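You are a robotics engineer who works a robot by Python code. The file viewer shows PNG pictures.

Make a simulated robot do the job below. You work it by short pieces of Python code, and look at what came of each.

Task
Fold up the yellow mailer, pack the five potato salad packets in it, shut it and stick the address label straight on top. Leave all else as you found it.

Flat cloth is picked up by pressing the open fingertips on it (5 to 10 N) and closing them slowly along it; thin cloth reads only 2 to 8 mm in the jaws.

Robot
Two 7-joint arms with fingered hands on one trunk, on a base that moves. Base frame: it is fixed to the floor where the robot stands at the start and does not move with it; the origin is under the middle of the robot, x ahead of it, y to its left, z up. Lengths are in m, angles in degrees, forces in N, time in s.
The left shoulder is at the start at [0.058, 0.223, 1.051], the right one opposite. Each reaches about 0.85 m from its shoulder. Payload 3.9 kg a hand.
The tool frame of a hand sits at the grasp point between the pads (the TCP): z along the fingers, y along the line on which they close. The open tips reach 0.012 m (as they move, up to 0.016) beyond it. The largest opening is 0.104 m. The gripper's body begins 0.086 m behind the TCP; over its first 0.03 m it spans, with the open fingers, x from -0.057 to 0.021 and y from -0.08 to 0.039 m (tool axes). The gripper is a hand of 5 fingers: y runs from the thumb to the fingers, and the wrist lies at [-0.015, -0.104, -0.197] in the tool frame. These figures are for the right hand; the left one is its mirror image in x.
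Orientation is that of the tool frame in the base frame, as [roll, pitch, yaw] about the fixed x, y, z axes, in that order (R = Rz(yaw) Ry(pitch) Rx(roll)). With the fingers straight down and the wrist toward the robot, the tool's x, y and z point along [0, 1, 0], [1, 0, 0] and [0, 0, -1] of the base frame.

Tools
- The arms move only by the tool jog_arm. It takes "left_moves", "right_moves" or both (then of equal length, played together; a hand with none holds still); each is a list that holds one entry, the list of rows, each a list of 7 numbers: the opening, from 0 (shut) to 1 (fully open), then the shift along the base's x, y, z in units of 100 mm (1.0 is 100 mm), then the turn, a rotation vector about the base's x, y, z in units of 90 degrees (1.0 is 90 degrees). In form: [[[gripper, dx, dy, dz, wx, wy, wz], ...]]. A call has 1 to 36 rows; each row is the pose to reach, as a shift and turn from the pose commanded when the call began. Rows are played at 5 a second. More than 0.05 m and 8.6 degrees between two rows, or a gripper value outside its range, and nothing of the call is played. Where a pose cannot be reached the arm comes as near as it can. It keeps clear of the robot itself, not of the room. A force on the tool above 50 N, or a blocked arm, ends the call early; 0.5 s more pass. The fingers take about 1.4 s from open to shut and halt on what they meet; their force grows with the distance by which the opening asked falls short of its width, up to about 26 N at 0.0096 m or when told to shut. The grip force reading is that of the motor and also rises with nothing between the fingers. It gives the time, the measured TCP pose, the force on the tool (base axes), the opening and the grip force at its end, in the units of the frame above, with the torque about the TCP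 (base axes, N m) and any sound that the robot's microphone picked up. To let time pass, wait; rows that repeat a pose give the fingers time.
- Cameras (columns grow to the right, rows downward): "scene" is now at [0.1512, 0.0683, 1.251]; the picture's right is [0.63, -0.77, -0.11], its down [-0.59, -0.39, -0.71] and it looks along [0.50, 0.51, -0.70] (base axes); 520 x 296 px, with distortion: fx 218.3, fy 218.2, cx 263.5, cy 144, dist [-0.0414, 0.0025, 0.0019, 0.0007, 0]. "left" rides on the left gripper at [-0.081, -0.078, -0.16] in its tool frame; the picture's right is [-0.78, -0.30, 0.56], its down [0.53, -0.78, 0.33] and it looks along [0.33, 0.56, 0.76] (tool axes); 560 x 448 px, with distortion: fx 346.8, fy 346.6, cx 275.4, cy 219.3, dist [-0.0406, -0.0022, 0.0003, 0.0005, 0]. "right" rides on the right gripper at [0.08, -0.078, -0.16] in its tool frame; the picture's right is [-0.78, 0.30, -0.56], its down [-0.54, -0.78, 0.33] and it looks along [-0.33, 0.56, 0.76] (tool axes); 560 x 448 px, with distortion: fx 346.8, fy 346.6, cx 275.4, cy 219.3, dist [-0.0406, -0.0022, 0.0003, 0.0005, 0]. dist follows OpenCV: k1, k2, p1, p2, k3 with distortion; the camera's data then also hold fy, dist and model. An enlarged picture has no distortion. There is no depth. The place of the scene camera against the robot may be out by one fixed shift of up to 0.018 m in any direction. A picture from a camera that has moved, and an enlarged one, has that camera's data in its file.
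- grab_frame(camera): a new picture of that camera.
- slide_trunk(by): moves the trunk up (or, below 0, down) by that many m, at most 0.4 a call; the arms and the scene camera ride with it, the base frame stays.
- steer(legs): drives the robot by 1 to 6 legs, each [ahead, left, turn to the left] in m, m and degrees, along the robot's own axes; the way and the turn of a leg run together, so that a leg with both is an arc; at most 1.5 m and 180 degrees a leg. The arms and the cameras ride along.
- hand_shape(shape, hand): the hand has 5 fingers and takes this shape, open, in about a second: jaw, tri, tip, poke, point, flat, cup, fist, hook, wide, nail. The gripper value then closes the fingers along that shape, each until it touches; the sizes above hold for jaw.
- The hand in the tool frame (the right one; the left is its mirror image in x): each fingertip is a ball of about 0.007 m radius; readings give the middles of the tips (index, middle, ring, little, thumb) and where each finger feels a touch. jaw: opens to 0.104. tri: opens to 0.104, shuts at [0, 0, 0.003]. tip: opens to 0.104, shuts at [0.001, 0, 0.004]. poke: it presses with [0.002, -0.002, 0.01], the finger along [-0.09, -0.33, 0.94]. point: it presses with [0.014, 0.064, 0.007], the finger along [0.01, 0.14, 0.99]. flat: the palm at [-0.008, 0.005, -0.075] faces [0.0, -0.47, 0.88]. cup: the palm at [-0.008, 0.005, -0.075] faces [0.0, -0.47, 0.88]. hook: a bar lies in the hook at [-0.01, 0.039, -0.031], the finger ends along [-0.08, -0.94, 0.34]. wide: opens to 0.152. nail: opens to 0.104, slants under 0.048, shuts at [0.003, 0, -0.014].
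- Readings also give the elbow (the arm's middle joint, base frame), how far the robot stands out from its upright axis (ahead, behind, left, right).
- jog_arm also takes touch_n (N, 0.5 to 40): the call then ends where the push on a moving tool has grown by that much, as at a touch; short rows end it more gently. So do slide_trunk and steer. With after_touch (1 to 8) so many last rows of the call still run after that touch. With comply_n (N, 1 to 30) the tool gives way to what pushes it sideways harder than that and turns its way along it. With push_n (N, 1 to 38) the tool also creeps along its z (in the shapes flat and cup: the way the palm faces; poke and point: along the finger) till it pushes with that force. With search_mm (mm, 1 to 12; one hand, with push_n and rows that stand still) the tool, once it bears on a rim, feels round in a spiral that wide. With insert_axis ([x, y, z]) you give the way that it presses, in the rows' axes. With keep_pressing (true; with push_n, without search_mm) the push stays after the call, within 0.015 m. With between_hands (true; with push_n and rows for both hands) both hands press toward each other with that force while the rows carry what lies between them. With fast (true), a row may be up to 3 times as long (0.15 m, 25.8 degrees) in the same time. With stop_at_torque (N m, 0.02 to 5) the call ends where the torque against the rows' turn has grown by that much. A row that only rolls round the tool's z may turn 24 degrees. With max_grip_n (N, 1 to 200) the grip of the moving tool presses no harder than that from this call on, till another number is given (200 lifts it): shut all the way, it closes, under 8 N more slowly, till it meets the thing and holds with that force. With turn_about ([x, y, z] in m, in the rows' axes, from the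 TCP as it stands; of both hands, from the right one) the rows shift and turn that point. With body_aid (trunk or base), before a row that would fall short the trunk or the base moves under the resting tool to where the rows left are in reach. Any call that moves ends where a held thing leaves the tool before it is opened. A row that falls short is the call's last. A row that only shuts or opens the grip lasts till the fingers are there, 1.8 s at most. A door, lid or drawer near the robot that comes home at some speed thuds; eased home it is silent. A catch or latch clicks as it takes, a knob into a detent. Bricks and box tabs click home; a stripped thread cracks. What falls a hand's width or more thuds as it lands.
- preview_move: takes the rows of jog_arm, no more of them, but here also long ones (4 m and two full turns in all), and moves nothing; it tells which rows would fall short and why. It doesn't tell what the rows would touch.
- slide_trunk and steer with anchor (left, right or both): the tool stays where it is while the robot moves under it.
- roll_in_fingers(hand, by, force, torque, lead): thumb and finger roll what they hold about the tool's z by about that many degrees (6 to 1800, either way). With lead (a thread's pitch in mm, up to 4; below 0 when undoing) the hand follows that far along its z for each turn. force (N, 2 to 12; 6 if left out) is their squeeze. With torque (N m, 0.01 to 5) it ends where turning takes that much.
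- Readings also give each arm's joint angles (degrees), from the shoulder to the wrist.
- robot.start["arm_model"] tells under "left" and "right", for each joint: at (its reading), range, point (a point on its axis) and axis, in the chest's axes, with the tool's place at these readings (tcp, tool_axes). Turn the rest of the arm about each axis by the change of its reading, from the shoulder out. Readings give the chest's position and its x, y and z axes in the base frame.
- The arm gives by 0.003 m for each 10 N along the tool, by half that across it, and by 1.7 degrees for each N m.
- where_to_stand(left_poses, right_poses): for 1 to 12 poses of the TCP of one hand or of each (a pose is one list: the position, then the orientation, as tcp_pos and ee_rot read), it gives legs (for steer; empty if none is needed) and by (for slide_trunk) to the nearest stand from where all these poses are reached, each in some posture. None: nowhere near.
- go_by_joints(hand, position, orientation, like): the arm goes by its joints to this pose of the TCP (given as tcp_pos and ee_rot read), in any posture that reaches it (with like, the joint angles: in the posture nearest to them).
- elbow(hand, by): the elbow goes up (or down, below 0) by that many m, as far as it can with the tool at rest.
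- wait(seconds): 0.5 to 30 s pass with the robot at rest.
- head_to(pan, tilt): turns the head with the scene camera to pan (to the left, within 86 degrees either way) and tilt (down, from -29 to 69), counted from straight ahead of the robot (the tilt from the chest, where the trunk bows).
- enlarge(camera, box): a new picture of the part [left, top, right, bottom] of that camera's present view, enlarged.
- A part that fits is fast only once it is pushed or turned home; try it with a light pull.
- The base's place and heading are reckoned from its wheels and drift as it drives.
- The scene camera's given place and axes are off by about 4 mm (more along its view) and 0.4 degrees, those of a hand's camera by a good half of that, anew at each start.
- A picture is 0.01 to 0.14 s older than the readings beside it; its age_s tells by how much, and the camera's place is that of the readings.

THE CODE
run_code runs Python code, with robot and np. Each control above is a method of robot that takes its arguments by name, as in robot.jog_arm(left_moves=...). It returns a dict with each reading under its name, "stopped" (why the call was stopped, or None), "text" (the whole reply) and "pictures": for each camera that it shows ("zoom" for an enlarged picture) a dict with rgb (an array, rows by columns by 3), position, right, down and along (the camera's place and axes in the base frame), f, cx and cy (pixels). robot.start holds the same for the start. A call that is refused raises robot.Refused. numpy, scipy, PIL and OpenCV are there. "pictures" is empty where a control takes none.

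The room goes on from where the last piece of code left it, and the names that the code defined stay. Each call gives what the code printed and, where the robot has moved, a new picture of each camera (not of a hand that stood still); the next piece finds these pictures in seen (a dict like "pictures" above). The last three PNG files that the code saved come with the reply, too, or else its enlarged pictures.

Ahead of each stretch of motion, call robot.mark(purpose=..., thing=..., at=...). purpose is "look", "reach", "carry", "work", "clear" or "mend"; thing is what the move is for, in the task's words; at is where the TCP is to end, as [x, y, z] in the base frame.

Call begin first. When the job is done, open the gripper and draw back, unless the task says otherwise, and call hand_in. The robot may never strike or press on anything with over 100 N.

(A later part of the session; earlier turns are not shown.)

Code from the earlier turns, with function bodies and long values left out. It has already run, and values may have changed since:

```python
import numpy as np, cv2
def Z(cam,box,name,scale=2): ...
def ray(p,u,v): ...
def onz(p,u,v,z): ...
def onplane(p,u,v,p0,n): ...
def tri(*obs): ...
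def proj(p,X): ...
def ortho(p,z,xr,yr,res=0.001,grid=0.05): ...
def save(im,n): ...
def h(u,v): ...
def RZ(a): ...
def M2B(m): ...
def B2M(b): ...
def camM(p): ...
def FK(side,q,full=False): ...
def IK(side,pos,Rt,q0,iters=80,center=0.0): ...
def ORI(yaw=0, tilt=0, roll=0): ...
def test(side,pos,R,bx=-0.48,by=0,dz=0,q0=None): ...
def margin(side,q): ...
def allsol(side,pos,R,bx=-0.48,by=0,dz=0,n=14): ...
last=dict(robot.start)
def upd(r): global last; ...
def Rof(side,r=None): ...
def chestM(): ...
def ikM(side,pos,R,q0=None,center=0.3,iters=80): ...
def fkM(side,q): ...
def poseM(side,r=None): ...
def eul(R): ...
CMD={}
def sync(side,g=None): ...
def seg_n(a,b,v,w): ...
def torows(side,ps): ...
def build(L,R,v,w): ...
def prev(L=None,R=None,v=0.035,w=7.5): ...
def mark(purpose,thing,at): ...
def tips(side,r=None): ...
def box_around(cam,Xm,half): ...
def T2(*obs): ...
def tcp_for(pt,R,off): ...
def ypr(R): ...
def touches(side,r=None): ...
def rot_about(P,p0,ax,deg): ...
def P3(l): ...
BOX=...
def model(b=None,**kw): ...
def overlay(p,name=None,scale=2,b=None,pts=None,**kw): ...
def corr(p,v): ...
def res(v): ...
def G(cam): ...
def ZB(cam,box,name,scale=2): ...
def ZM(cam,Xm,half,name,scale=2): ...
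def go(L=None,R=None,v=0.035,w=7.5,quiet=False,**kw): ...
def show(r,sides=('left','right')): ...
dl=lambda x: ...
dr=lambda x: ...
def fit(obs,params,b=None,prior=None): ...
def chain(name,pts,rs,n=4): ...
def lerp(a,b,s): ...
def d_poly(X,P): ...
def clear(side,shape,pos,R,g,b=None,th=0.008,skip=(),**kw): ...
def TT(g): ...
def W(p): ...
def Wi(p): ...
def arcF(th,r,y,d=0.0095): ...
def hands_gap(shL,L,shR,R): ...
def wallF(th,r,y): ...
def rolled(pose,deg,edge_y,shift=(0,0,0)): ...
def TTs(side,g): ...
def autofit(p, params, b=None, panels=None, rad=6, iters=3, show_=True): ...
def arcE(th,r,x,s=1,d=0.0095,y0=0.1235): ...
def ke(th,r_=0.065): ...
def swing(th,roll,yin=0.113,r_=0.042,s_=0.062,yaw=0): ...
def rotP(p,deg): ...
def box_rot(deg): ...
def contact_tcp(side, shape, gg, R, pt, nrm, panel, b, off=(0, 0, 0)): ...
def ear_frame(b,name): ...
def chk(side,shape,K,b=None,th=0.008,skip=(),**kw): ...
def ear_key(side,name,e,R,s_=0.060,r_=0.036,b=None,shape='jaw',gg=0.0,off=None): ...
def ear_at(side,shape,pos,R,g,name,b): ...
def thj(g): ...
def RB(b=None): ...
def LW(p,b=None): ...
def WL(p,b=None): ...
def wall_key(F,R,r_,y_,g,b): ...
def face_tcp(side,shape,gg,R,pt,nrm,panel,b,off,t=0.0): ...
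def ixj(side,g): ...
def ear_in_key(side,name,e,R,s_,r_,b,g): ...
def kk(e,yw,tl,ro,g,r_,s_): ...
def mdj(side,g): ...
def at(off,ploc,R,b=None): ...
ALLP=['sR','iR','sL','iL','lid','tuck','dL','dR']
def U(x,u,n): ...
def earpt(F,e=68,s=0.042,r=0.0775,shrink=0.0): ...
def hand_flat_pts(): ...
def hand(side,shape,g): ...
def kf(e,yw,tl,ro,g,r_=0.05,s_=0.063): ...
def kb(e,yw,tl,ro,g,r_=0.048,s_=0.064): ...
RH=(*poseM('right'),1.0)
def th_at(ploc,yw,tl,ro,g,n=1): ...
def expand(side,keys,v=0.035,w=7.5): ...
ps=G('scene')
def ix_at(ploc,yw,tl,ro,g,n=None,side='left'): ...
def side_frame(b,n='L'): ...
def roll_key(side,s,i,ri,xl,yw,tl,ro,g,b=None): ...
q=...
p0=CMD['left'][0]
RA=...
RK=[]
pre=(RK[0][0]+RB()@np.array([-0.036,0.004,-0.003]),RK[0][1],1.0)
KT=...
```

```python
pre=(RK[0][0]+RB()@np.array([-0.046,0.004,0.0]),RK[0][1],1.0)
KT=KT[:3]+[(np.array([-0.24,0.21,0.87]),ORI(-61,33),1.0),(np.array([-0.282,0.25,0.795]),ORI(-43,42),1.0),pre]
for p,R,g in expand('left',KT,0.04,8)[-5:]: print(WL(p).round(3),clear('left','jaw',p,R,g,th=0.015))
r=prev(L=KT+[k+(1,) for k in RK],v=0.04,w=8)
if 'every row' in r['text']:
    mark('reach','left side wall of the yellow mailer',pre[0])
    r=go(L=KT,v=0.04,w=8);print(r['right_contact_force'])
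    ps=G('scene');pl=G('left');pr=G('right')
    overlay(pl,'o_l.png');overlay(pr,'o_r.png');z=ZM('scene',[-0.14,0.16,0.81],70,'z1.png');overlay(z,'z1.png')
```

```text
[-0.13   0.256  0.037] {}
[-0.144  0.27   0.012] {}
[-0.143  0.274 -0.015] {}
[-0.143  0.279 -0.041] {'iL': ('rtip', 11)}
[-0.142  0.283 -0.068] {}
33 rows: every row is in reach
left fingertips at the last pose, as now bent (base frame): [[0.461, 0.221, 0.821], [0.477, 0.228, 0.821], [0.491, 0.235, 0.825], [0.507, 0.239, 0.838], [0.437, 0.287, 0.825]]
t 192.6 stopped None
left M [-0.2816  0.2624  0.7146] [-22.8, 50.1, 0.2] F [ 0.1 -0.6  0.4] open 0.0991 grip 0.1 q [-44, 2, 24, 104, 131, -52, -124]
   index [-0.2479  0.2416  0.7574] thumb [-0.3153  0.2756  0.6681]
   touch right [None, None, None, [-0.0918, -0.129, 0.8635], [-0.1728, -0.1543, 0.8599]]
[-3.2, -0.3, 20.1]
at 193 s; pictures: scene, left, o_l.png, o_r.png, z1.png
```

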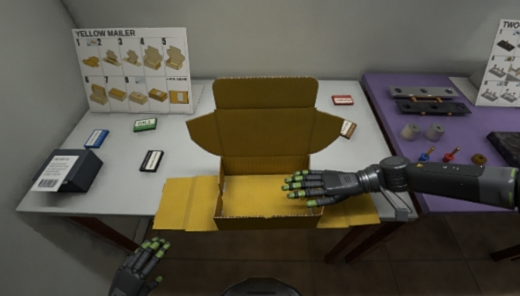

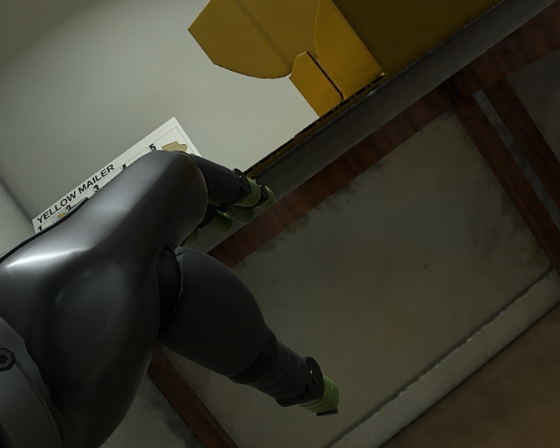

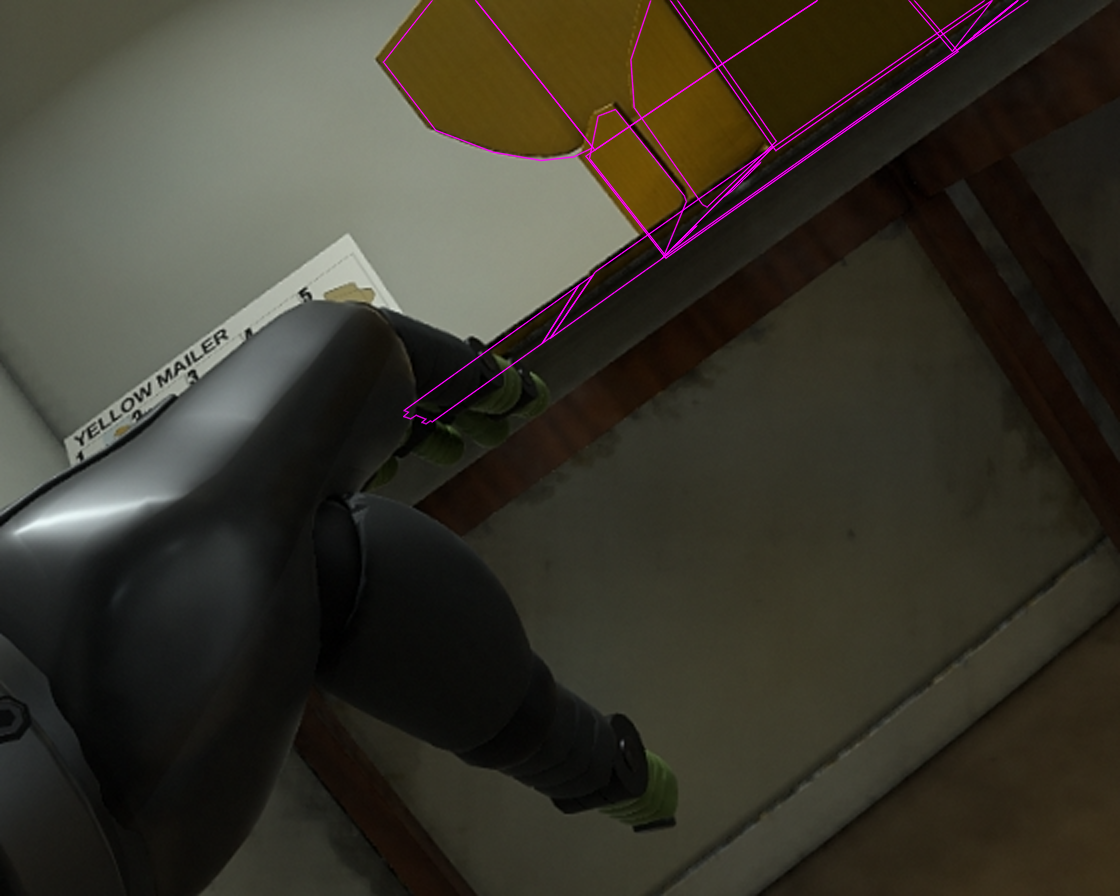

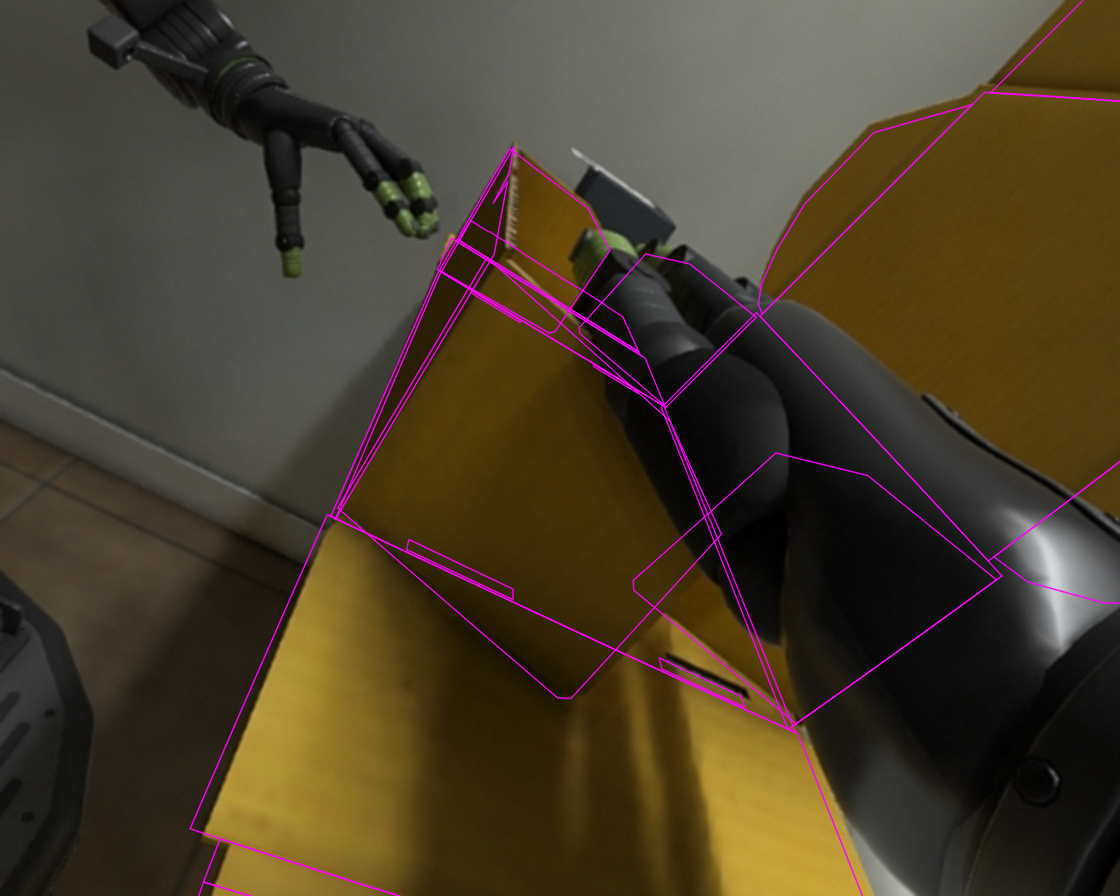

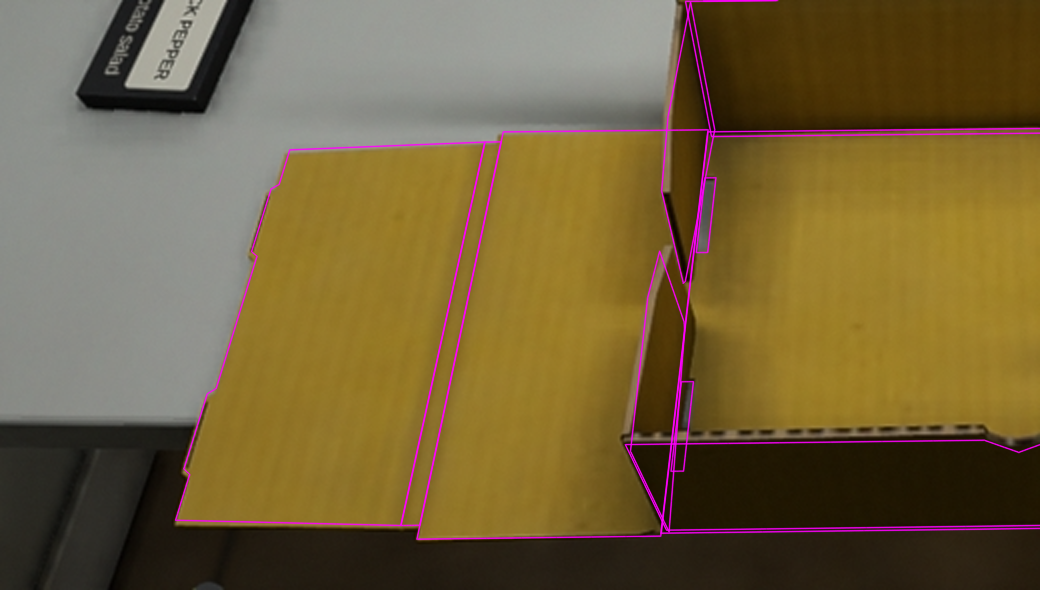

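```python
BOX.update(eFL=90,eBL=89,F=91,B=83)
K=[RK[0]+(2,)]+[k+(2,) for k in RK[1:5]]
mark('work','left side wall of the yellow mailer',K[-1][0])
r=go(L=K);print(r['right_contact_force'])
ps=G('scene');pl=G('left');pr=G('right')
kw=dict(sL=48,iL=17)
overlay(pl,'o_l.png',**kw);overlay(pr,'o_r.png',**kw);z=ZM('scene',[-0.14,0.16,0.83],70,'z1.png');overlay(z,'z1.png',**kw)
```

```text
t 195.3 stopped None
left M [-0.2012  0.2361  0.8533] [-57.4, 44.4, 2.2] F [ 0.3  0.3 -1.4] open 0.1026 grip 0.0 q [-33, 44, 16, 118, 127, -48, -90]
   index [-0.1853  0.1962  0.8901] thumb [-0.2218  0.2719  0.8103]
   touch left [[-0.1836, 0.1869, 0.892], None, None, None, None]
   touch right [None, None, None, [-0.0925, -0.1296, 0.8618], [-0.1741, -0.1566, 0.8592]]
[-0.4, -3.6, 18.7]
at 196 s; pictures: scene, left, o_l.png, o_r.png, z1.png
```

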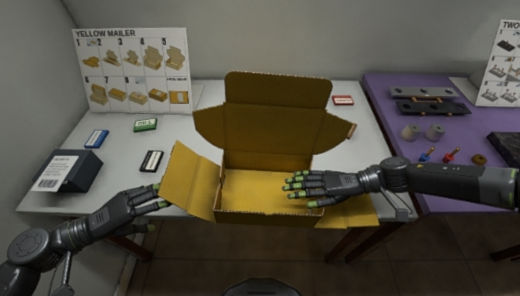

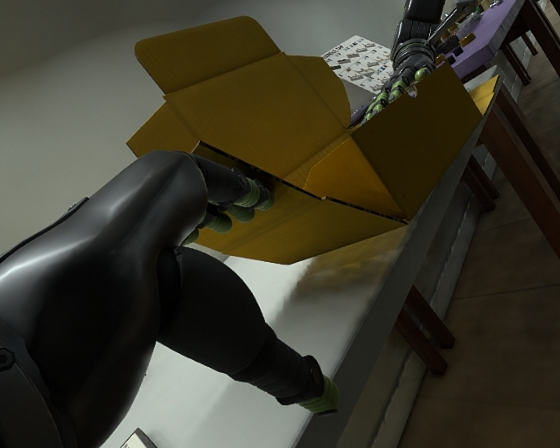

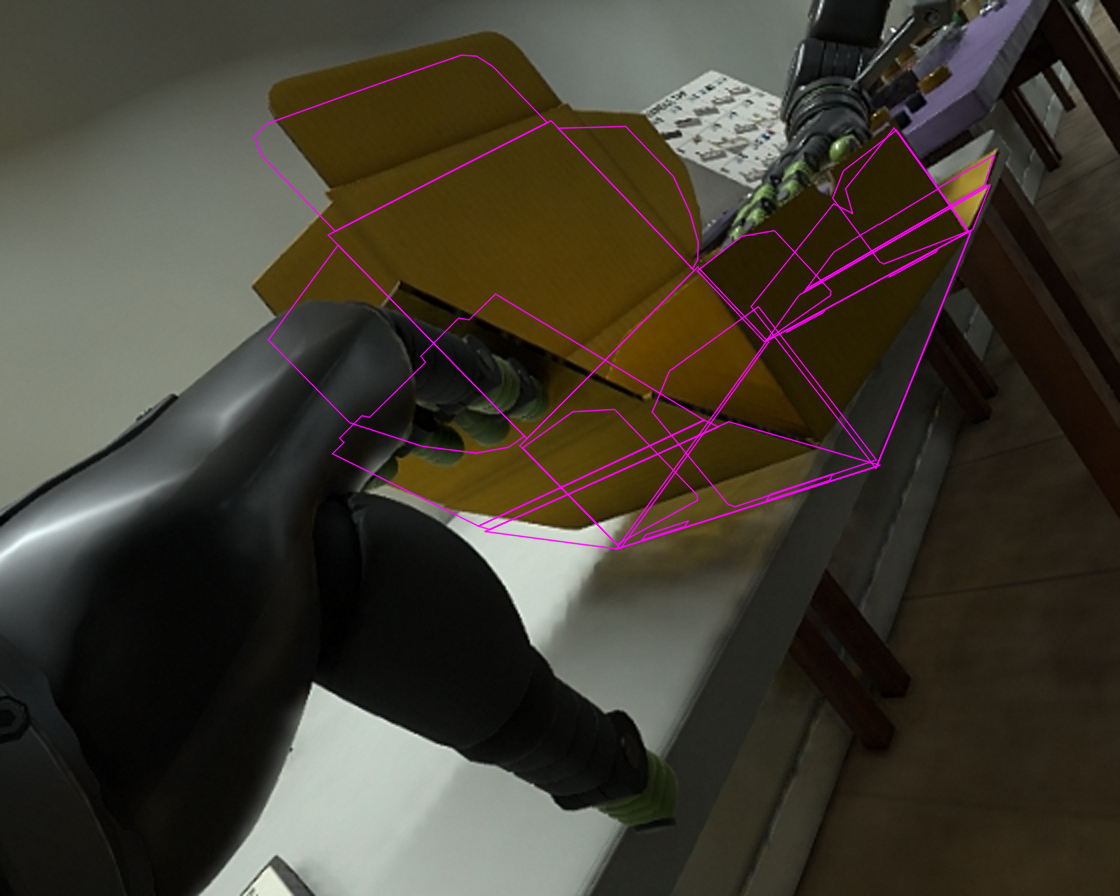

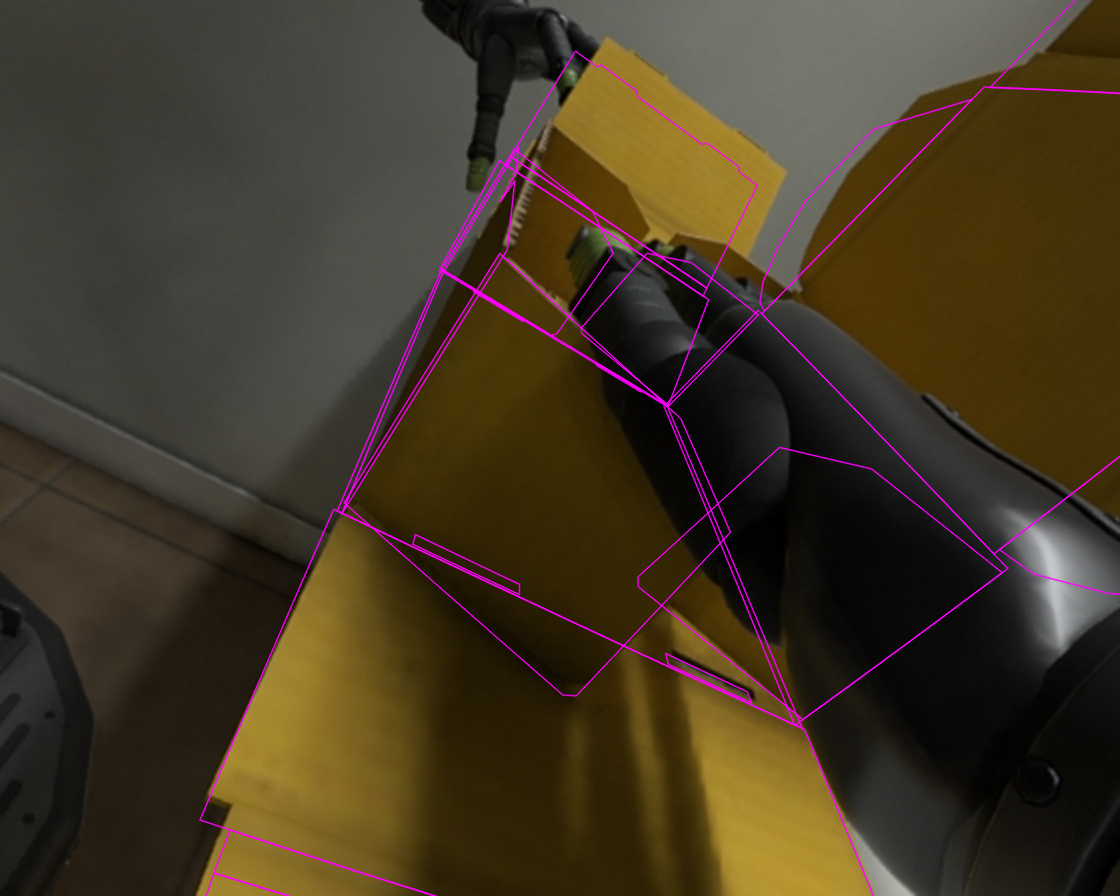

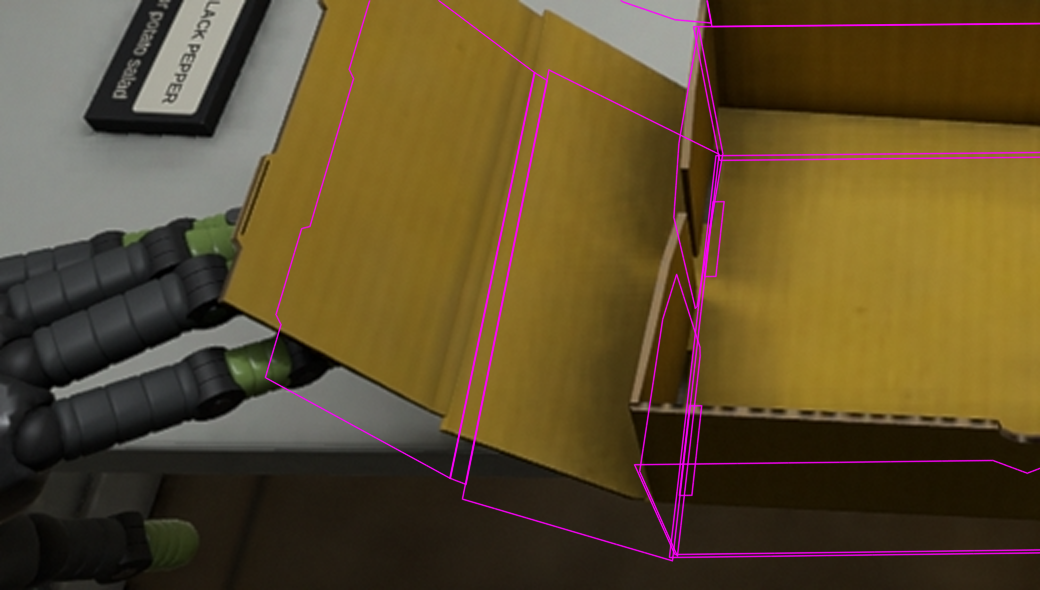

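```python
b=dict(BOX,sL=45,iL=3,yaw=-2,roll=4,z=0.792,x=-0.122)
obs=[(pl,(818,441),'bottom',3),(pl,(580,529),'bottom',0),(pl,(400,283),'iL',10),(pl,(253,287),'dL',5),(pl,(568,105),'lid',2),(pl,(643,114),'dR',5),(pl,(893,130),'front',5),(pr,(608,38),'iL',10),(pr,(786,172),'iL',1),(pr,(548,122),'front',1),(pr,(338,515),'bottom',2),(pr,(805,728),'bottom',1),(pr,(915,97),'dL',5),(z,(222,298),'iL',10),(z,(441,429),'sL',2),(z,(546,12),'sL',1),(z,(632,406),'front',1),(z,(718,107),'bottom',0)]
o=fit(obs,['x','y','z','yaw','roll','pitch','sL','iL','B','F'],b=b);b.update(o)
overlay(pl,'o_l.png',b=b);overlay(pr,'o_r.png',b=b);overlay(z,'z1.png',b=b)
print(last['right_moment'],last['left_moment'])
```

```text
{'x': -0.1238, 'y': -0.0128, 'z': 0.7924, 'yaw': -0.4722, 'roll': 4.9316, 'pitch': 0.0024, 'sL': 44.7938, 'iL': 9.882, 'B': 85.6256, 'F': 90.1075} res [ 0.1  1.6  1.2 -1.3  3.9  0.4  4.3 -0.5  1.9  0.4  2.3  2.5  0.4  0.1
  0.6  0.2  1.   0.4  2.8  1.   5.2 -5.4 -0.8  1.5  2.9 -0.6 -1.1  1.1
 -0.1  1.5  1.  -1.8 -0.   1.6 -2.7 -0.4]
[0.32, -0.39, 0.14] [0.02, 0.03, 0.01]
at 196 s; pictures: o_l.png, o_r.png, z1.png
```

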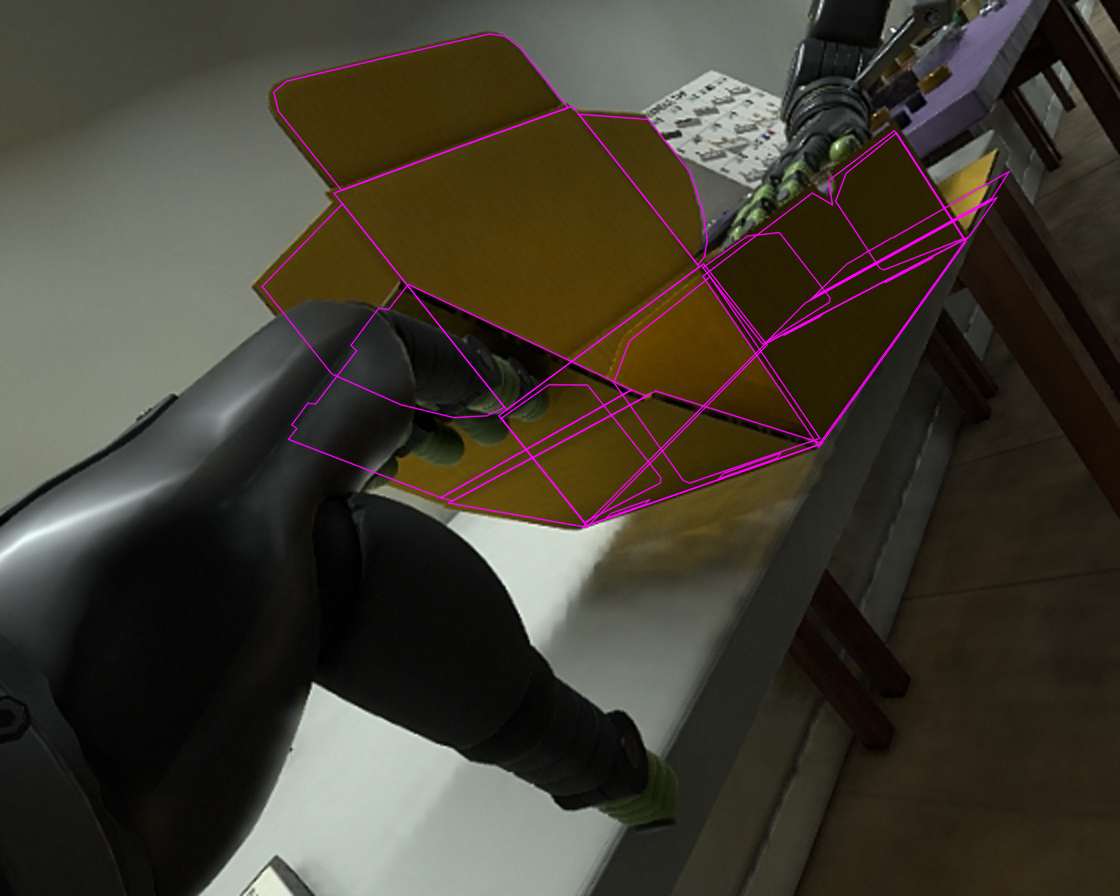

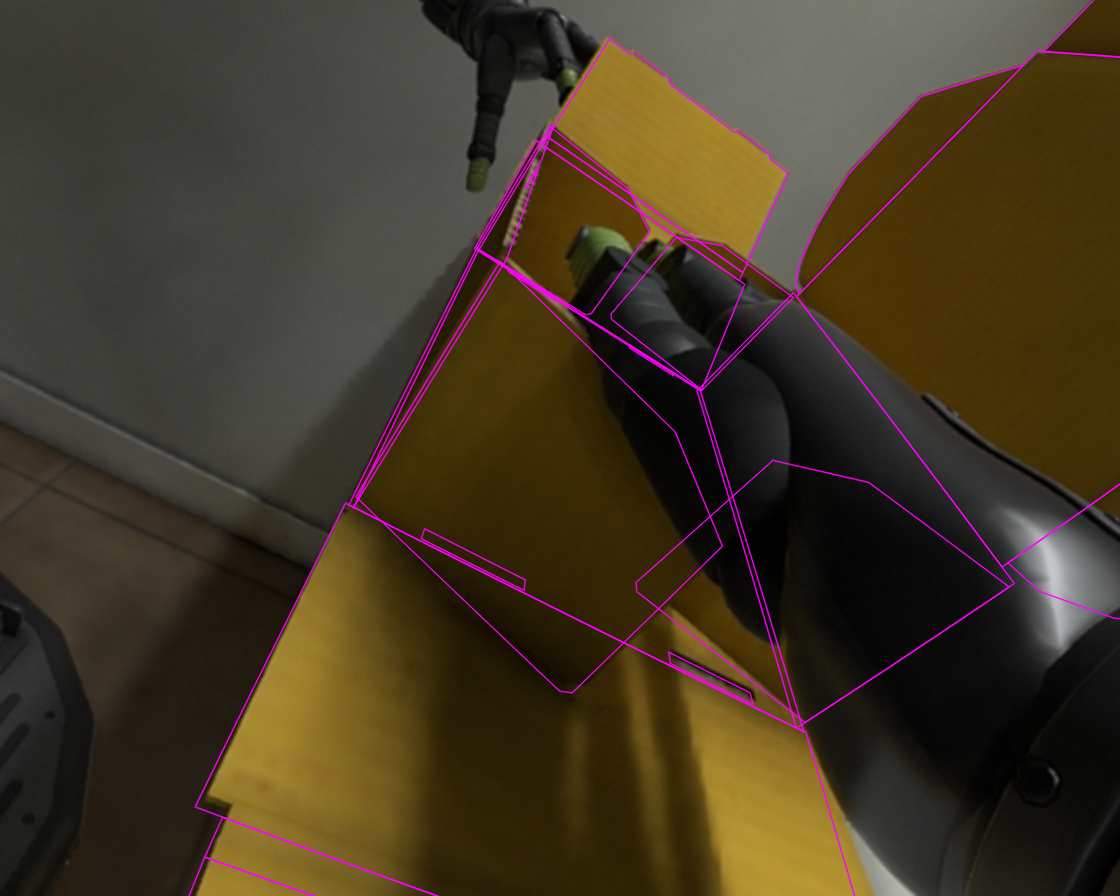

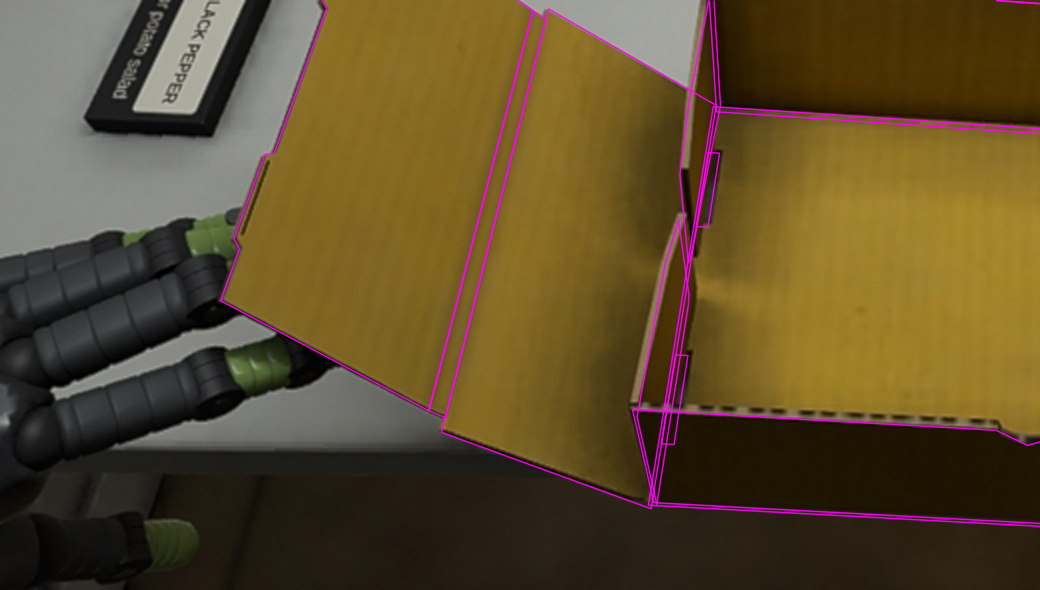

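```python
BOX.update(x=-0.1238,y=-0.014,yaw=-0.5,B=85.5,F=90.5)
RA=[(60,20,0.049,-0.056,-68,41,3,1),(72,30,0.050,-0.053,-78,37,4,1),(83,45,0.052,-0.050,-85,32,4,0.95),(90,65,0.054,-0.048,-89,25,4,0.9),(90,90,0.056,-0.046,-90,16,3,0.8),(90,120,0.054,-0.045,-90,7,2,0.58),(90,150,0.05,-0.044,-90,0,1,0.36),(90,178,0.045,-0.044,-90,-2,1,0.12)]
RK=[]
for a in RA:
    k,who,b,d=roll_key('left',*a);RK.append(k)
    print(a[:2],k[0].round(3),who,round(d,4),clear('left','jaw',*k,b=b,th=0.012))
K=[k+(n,) for k,n in zip(RK[:5],(2,2,2,3,3))]
r=prev(L=K+[k+(2,) for k in RK[5:]])
if 'every row' in r['text']:
    mark('work','left side wall of the yellow mailer',K[-1][0])
    r=go(L=K);print(r['right_contact_force'])
    ps=G('scene');pl=G('left');pr=G('right')
    kw=dict(sL=90,iL=90)
    overlay(pl,'o_l.png',**kw);overlay(pr,'o_r.png',**kw);z=ZM('scene',[-0.14,0.10,0.83],70,'z1.png');overlay(z,'z1.png',**kw)
```

```text
(60, 20) [-0.188  0.219  0.873] ixtip 0.01 {'iL': ('ixtip', 2)}
(72, 30) [-0.177  0.186  0.888] ixtip 0.01 {'iL': ('ixtip', 2)}
(83, 45) [-0.169  0.144  0.892] ixtip 0.0095 {'iL': ('ixtip', 1)}
(90, 65) [-0.164  0.112  0.883] ixtip 0.0095 {'iL': ('ixtip', 2)}
(90, 90) [-0.162  0.097  0.87 ] mtip 0.01 {'iL': ('mtip', 2)}
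(90, 120) [-0.162  0.09   0.85 ] mtip 0.01 {'eFL': ('thtip', 11), 'sL': ('thtip', 9), 'tL': ('th1', 11), 'iL': ('mtip', 2)}
(90, 150) [-0.161  0.096  0.833] mtip 0.01 {'eFL': ('thtip', 6), 'sL': ('thtip', 5), 'tL': ('th1', 8), 'iL': ('mtip', 2)}
(90, 178) [-0.161  0.105  0.826] mtip 0.01 {'eFL': ('thtip', 3), 'eBL': ('ltip', 8), 'sL': ('thtip', 1), 'tL': ('th1', 10), 'iL': ('mtip', 2)}
18 rows: every row is in reach
left fingertips at the last pose, as now bent (base frame): [[0.458, 0.193, 0.821], [0.474, 0.199, 0.82], [0.49, 0.205, 0.824], [0.5, 0.216, 0.843], [0.415, 0.303, 0.826]]
t 198.4 stopped None
left M [-0.1608  0.0976  0.8704] [-90.5, 16.3, 3.0] F [-0.1  1.6  1.3] open 0.0799 grip 0.1 q [30, 48, -37, 119, 92, -65, -48]
   index [-0.167   0.0512  0.8791] thumb [-0.1593  0.1398  0.8541]
   touch left [None, [-0.154, 0.0494, 0.873], None, None, None]
   touch right [None, None, None, [-0.092, -0.1286, 0.8609], [-0.174, -0.1542, 0.8587]]
[-2.2, -0.9, 18.6]
at 199 s; pictures: scene, left, o_l.png, o_r.png, z1.png
```

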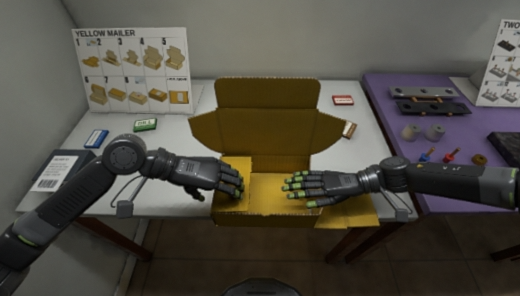

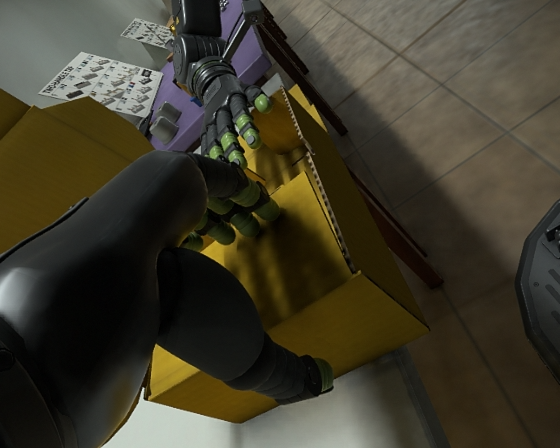

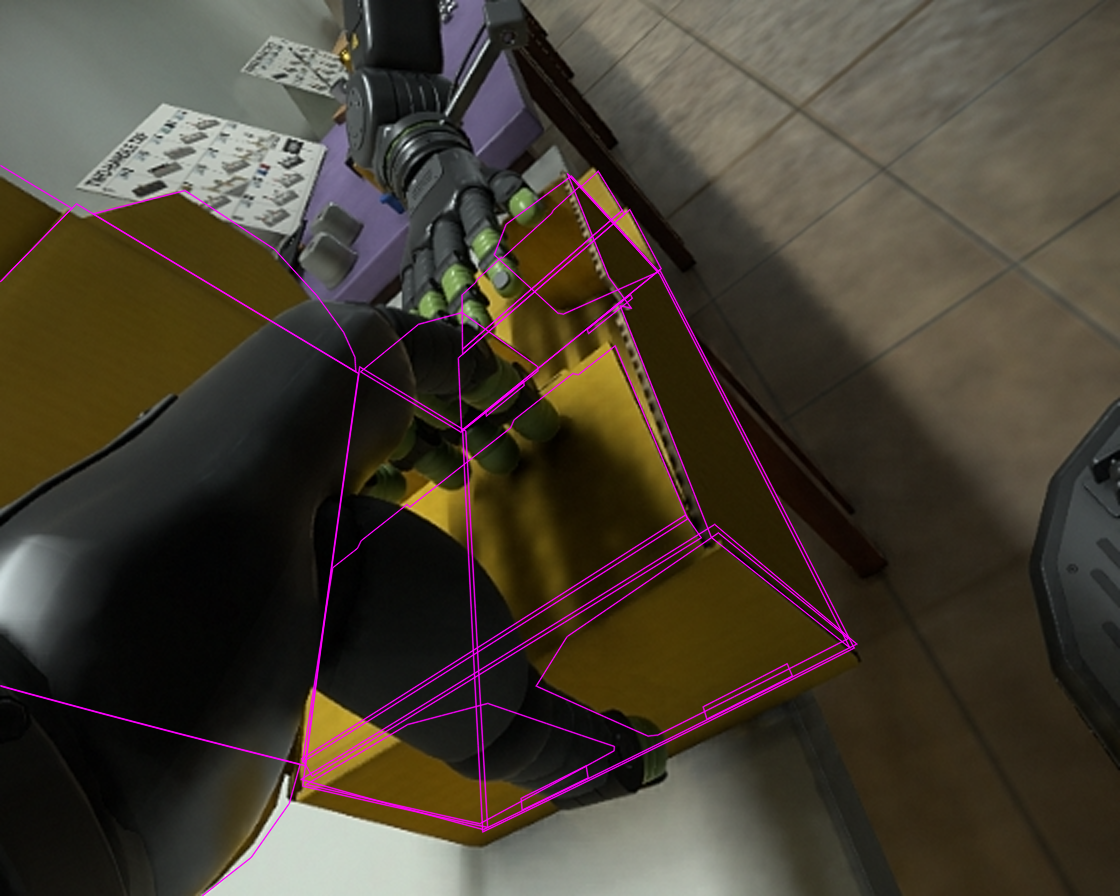

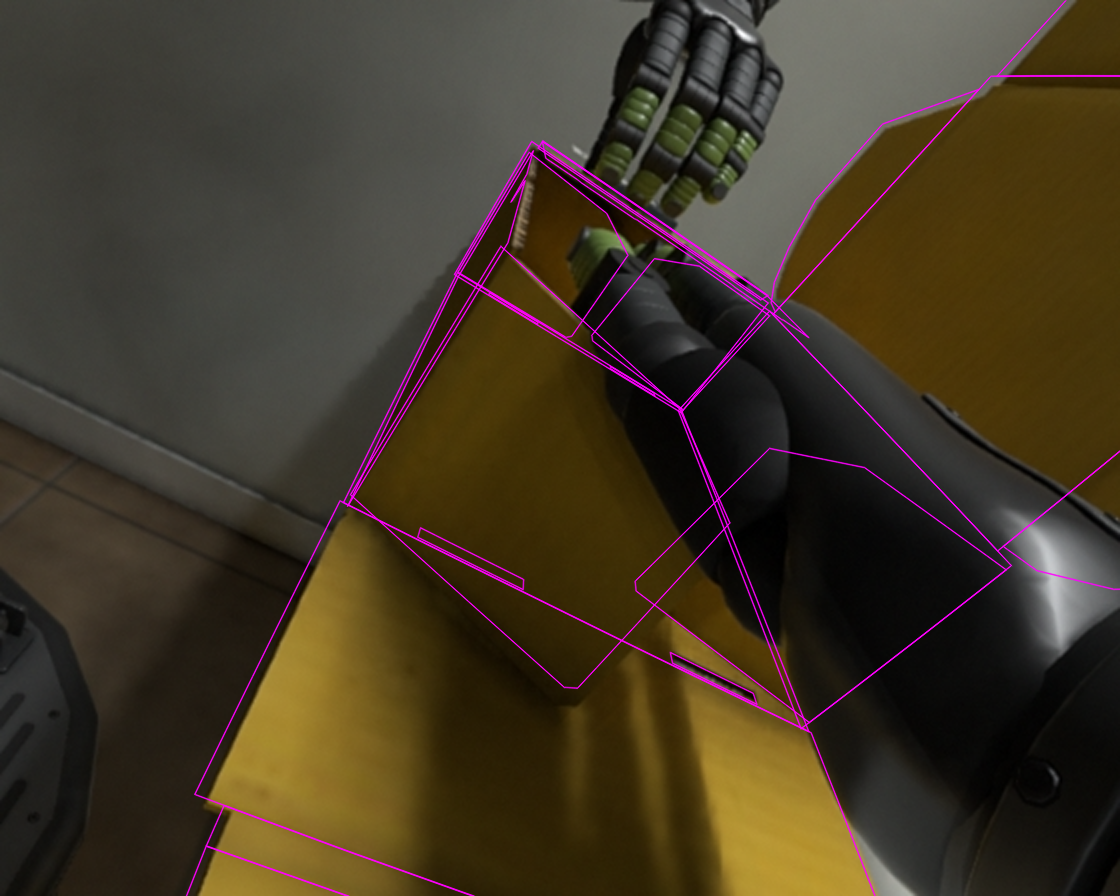

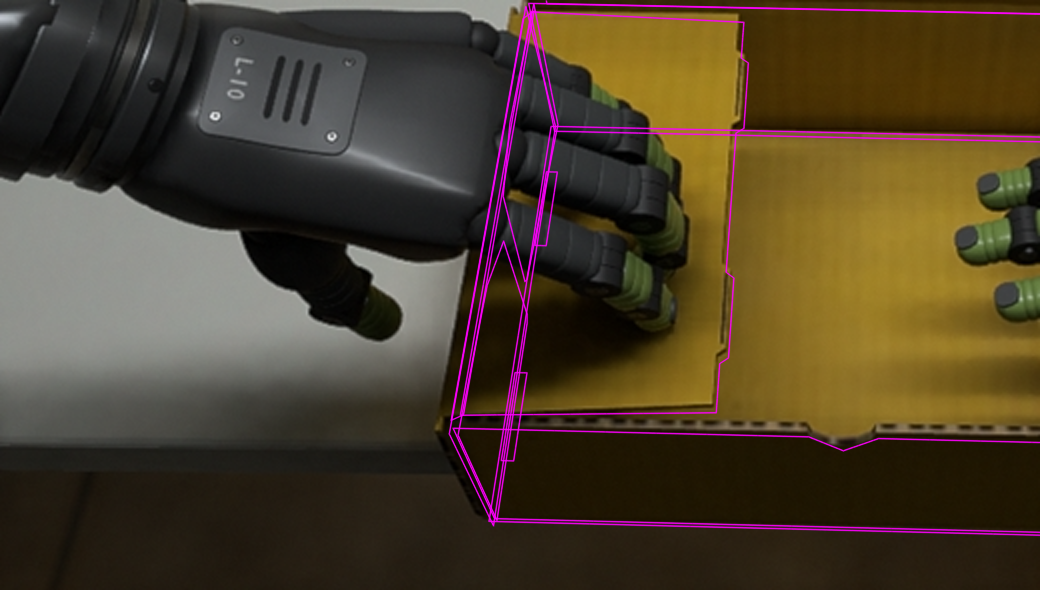

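```python
BOX.update(y=-0.013)
RK=[roll_key('left',*a)[0] for a in RA]
K=[k+(n,) for k,n in zip(RK[5:],(3,3,3))]
mark('work','left inner wall of the yellow mailer',K[-1][0])
r=go(L=K);print(r['right_contact_force'],r['text'][-400:])
ps=G('scene');pl=G('left');pr=G('right')
kw=dict(sL=90,iL=178)
overlay(pl,'o_l.png',**kw);z2=ZB('right',[230,40,420,192],'z2.png');z=ZM('scene',[-0.13,0.09,0.82],45,'z1.png')
```

```text
off left [-0.0001  0.0026  0.004 ] 0.4
t 200.9 stopped None
left M [-0.1609  0.1084  0.8299] [-90.5, -1.8, 1.3] F [0.  8.1 9.1] open 0.0191 grip 24.6 q [38, 43, -47, 118, 75, -76, -36]
   index [-0.1675  0.0975  0.8278] thumb [-0.1622  0.1166  0.8305]
   touch left [[-0.1672, 0.1032, 0.8273], [-0.1505, 0.1031, 0.828], None, None, [-0.1618, 0.1115, 0.8309]]
   touch right [None, None, None, [-0.0898, -0.1292, 0.8607], [-0.1701, -0.1547, 0.858]]
[-1.1, -0.3, 18.6] 2.0]
right_elbow: [0.5758, -0.3368, 1.0968]
left joints allow a turn about the tool's z of: [180.0, -130.0]
trunk travel left (down, up): [-0.275, 0.116]
robot x, y, heading: [0.1703, 0.0074, 25.8]
stands out: [0.443, 0.382, 0.515, 0.559]
chest position: [0.1603, 0.0017, 1.1612]
chest axes: [[0.9005, 0.4322, -0.0484], [-0.4328, 0.9015, -0.001], [0.0432, 0.0219, 0.9988]]
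head pan, tilt: [0.1, 48.0]
at 201 s; pictures: scene, left, o_l.png, z2.png, z1.png
```

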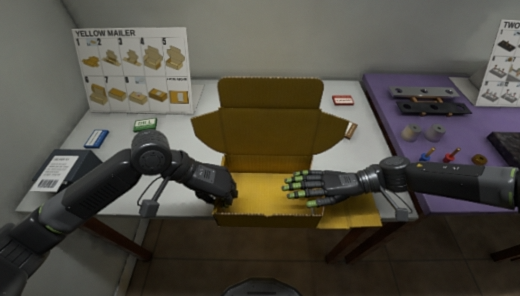

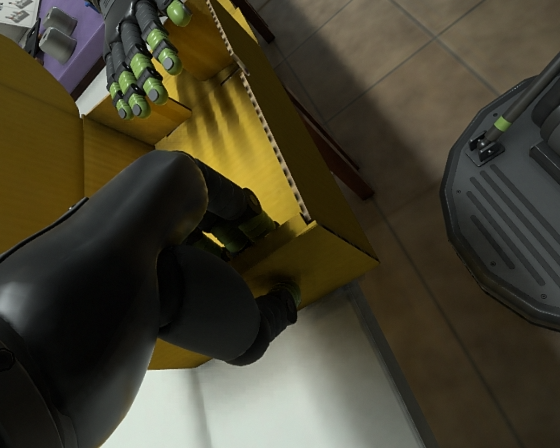

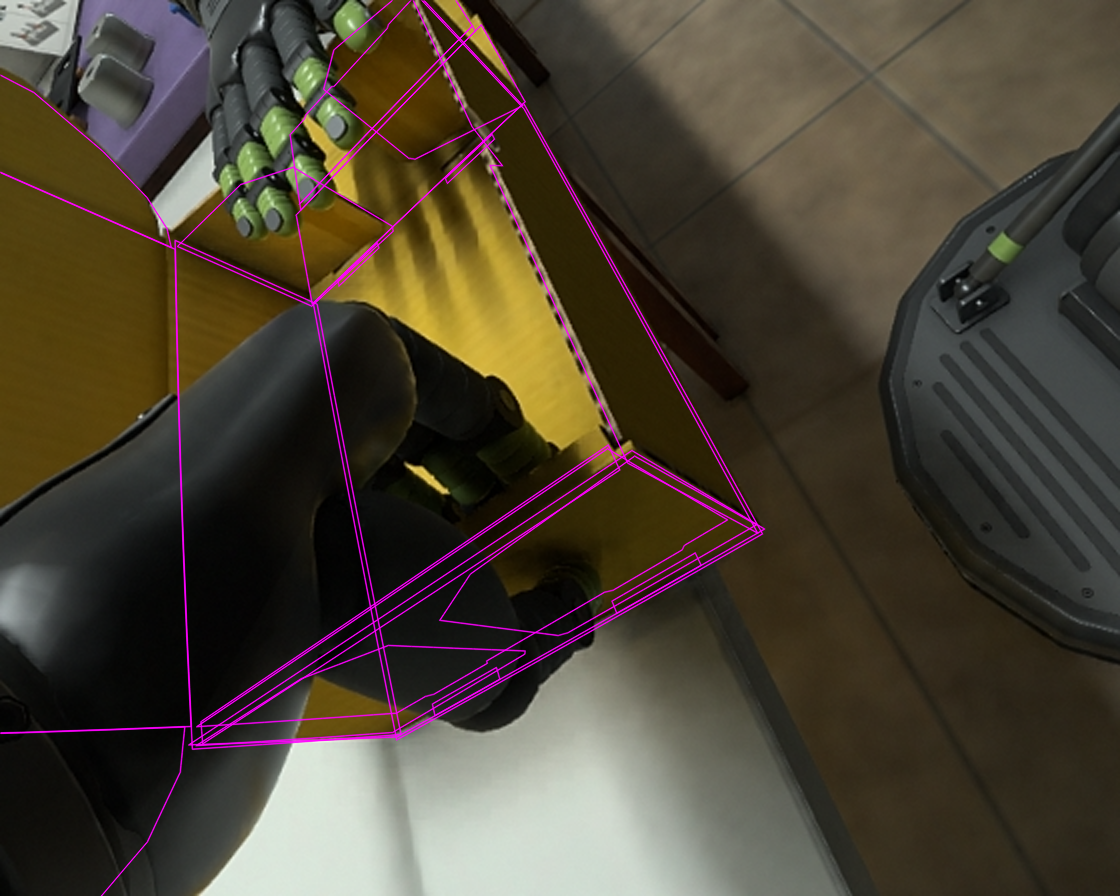

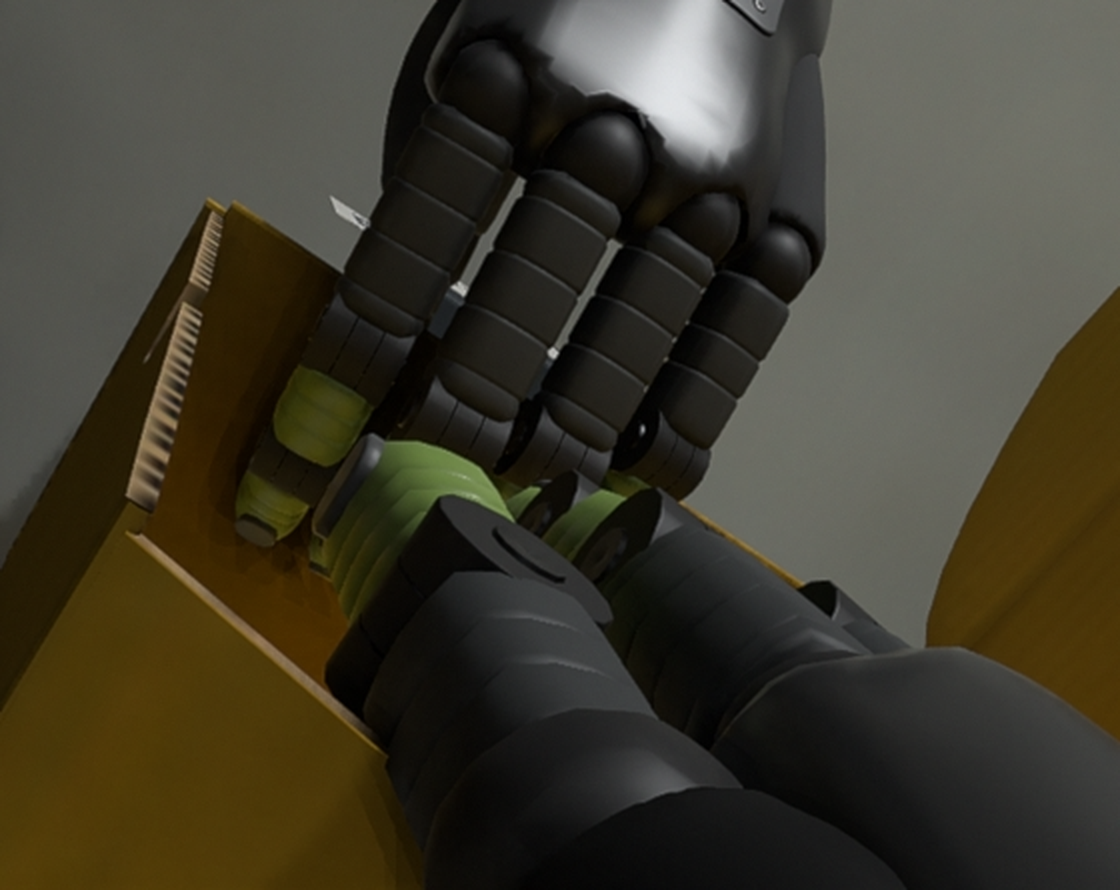

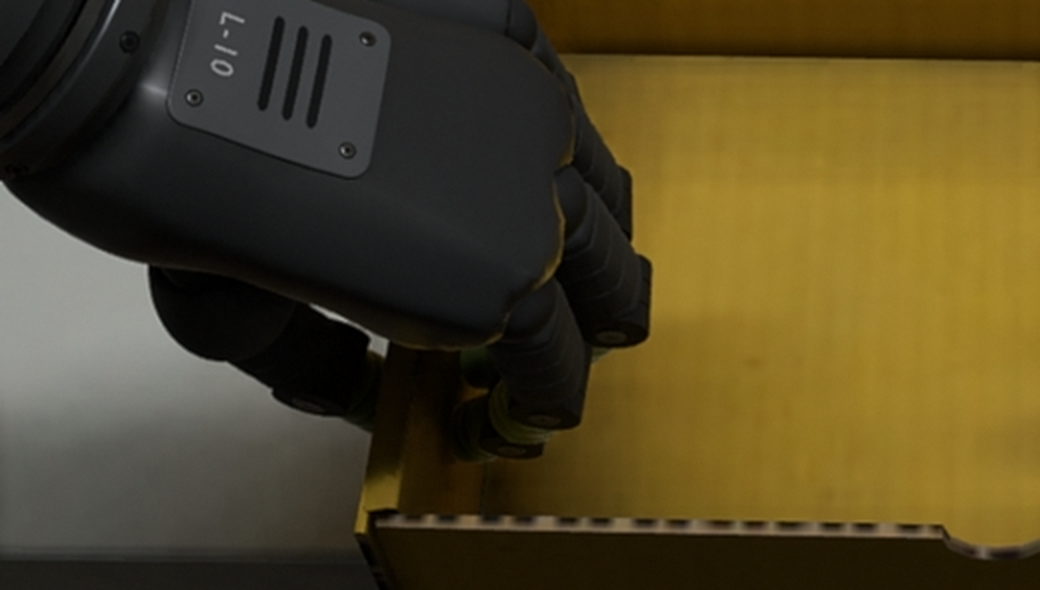

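```python
p=CMD['left'][0].copy();R=ORI(-90.5,-7,1)
K=[(p+[0,0.004,-0.002],ORI(-90.5,-4,1),0.0,2),(p+[0,0.005,-0.008],R,0.0,3),(None,None,0.0,1)]
r=prev(L=K)
mark('work','left inner wall of the yellow mailer',K[1][0])
r=go(L=K);print(r['right_contact_force'])
z2=ZB('left',[230,150,420,302],'z2.png');z=ZM('scene',[-0.15,0.10,0.83],30,'z1.png')
```

```text
6 rows: every row is in reach
left fingertips at the last pose, as now bent (base frame): [[0.436, 0.242, 0.815], [0.452, 0.248, 0.816], [0.467, 0.253, 0.817], [0.483, 0.258, 0.829], [0.433, 0.26, 0.82]]
  off left [ 0.0011 -0.0046  0.0107] 0.9
t 202.4 stopped None
left M [-0.1597  0.1063  0.8286] [-90.8, -6.4, 1.6] F [ 1.5 -0.5 21.4] open 0.0153 grip 26.0 q [40, 42, -50, 118, 72, -79, -33]
   index [-0.1642  0.0966  0.8253] thumb [-0.161   0.1137  0.8293]
   touch left [[-0.1649, 0.1005, 0.8246], [-0.1493, 0.1002, 0.8263], [-0.1328, 0.1003, 0.8283], None, [-0.1613, 0.1099, 0.8306]]
   touch right [None, None, None, [-0.0905, -0.1305, 0.8593], [-0.1711, -0.1562, 0.8583]]
[0.2, 0.9, 18.5]
at 202 s; pictures: scene, left, z2.png, z1.png
```

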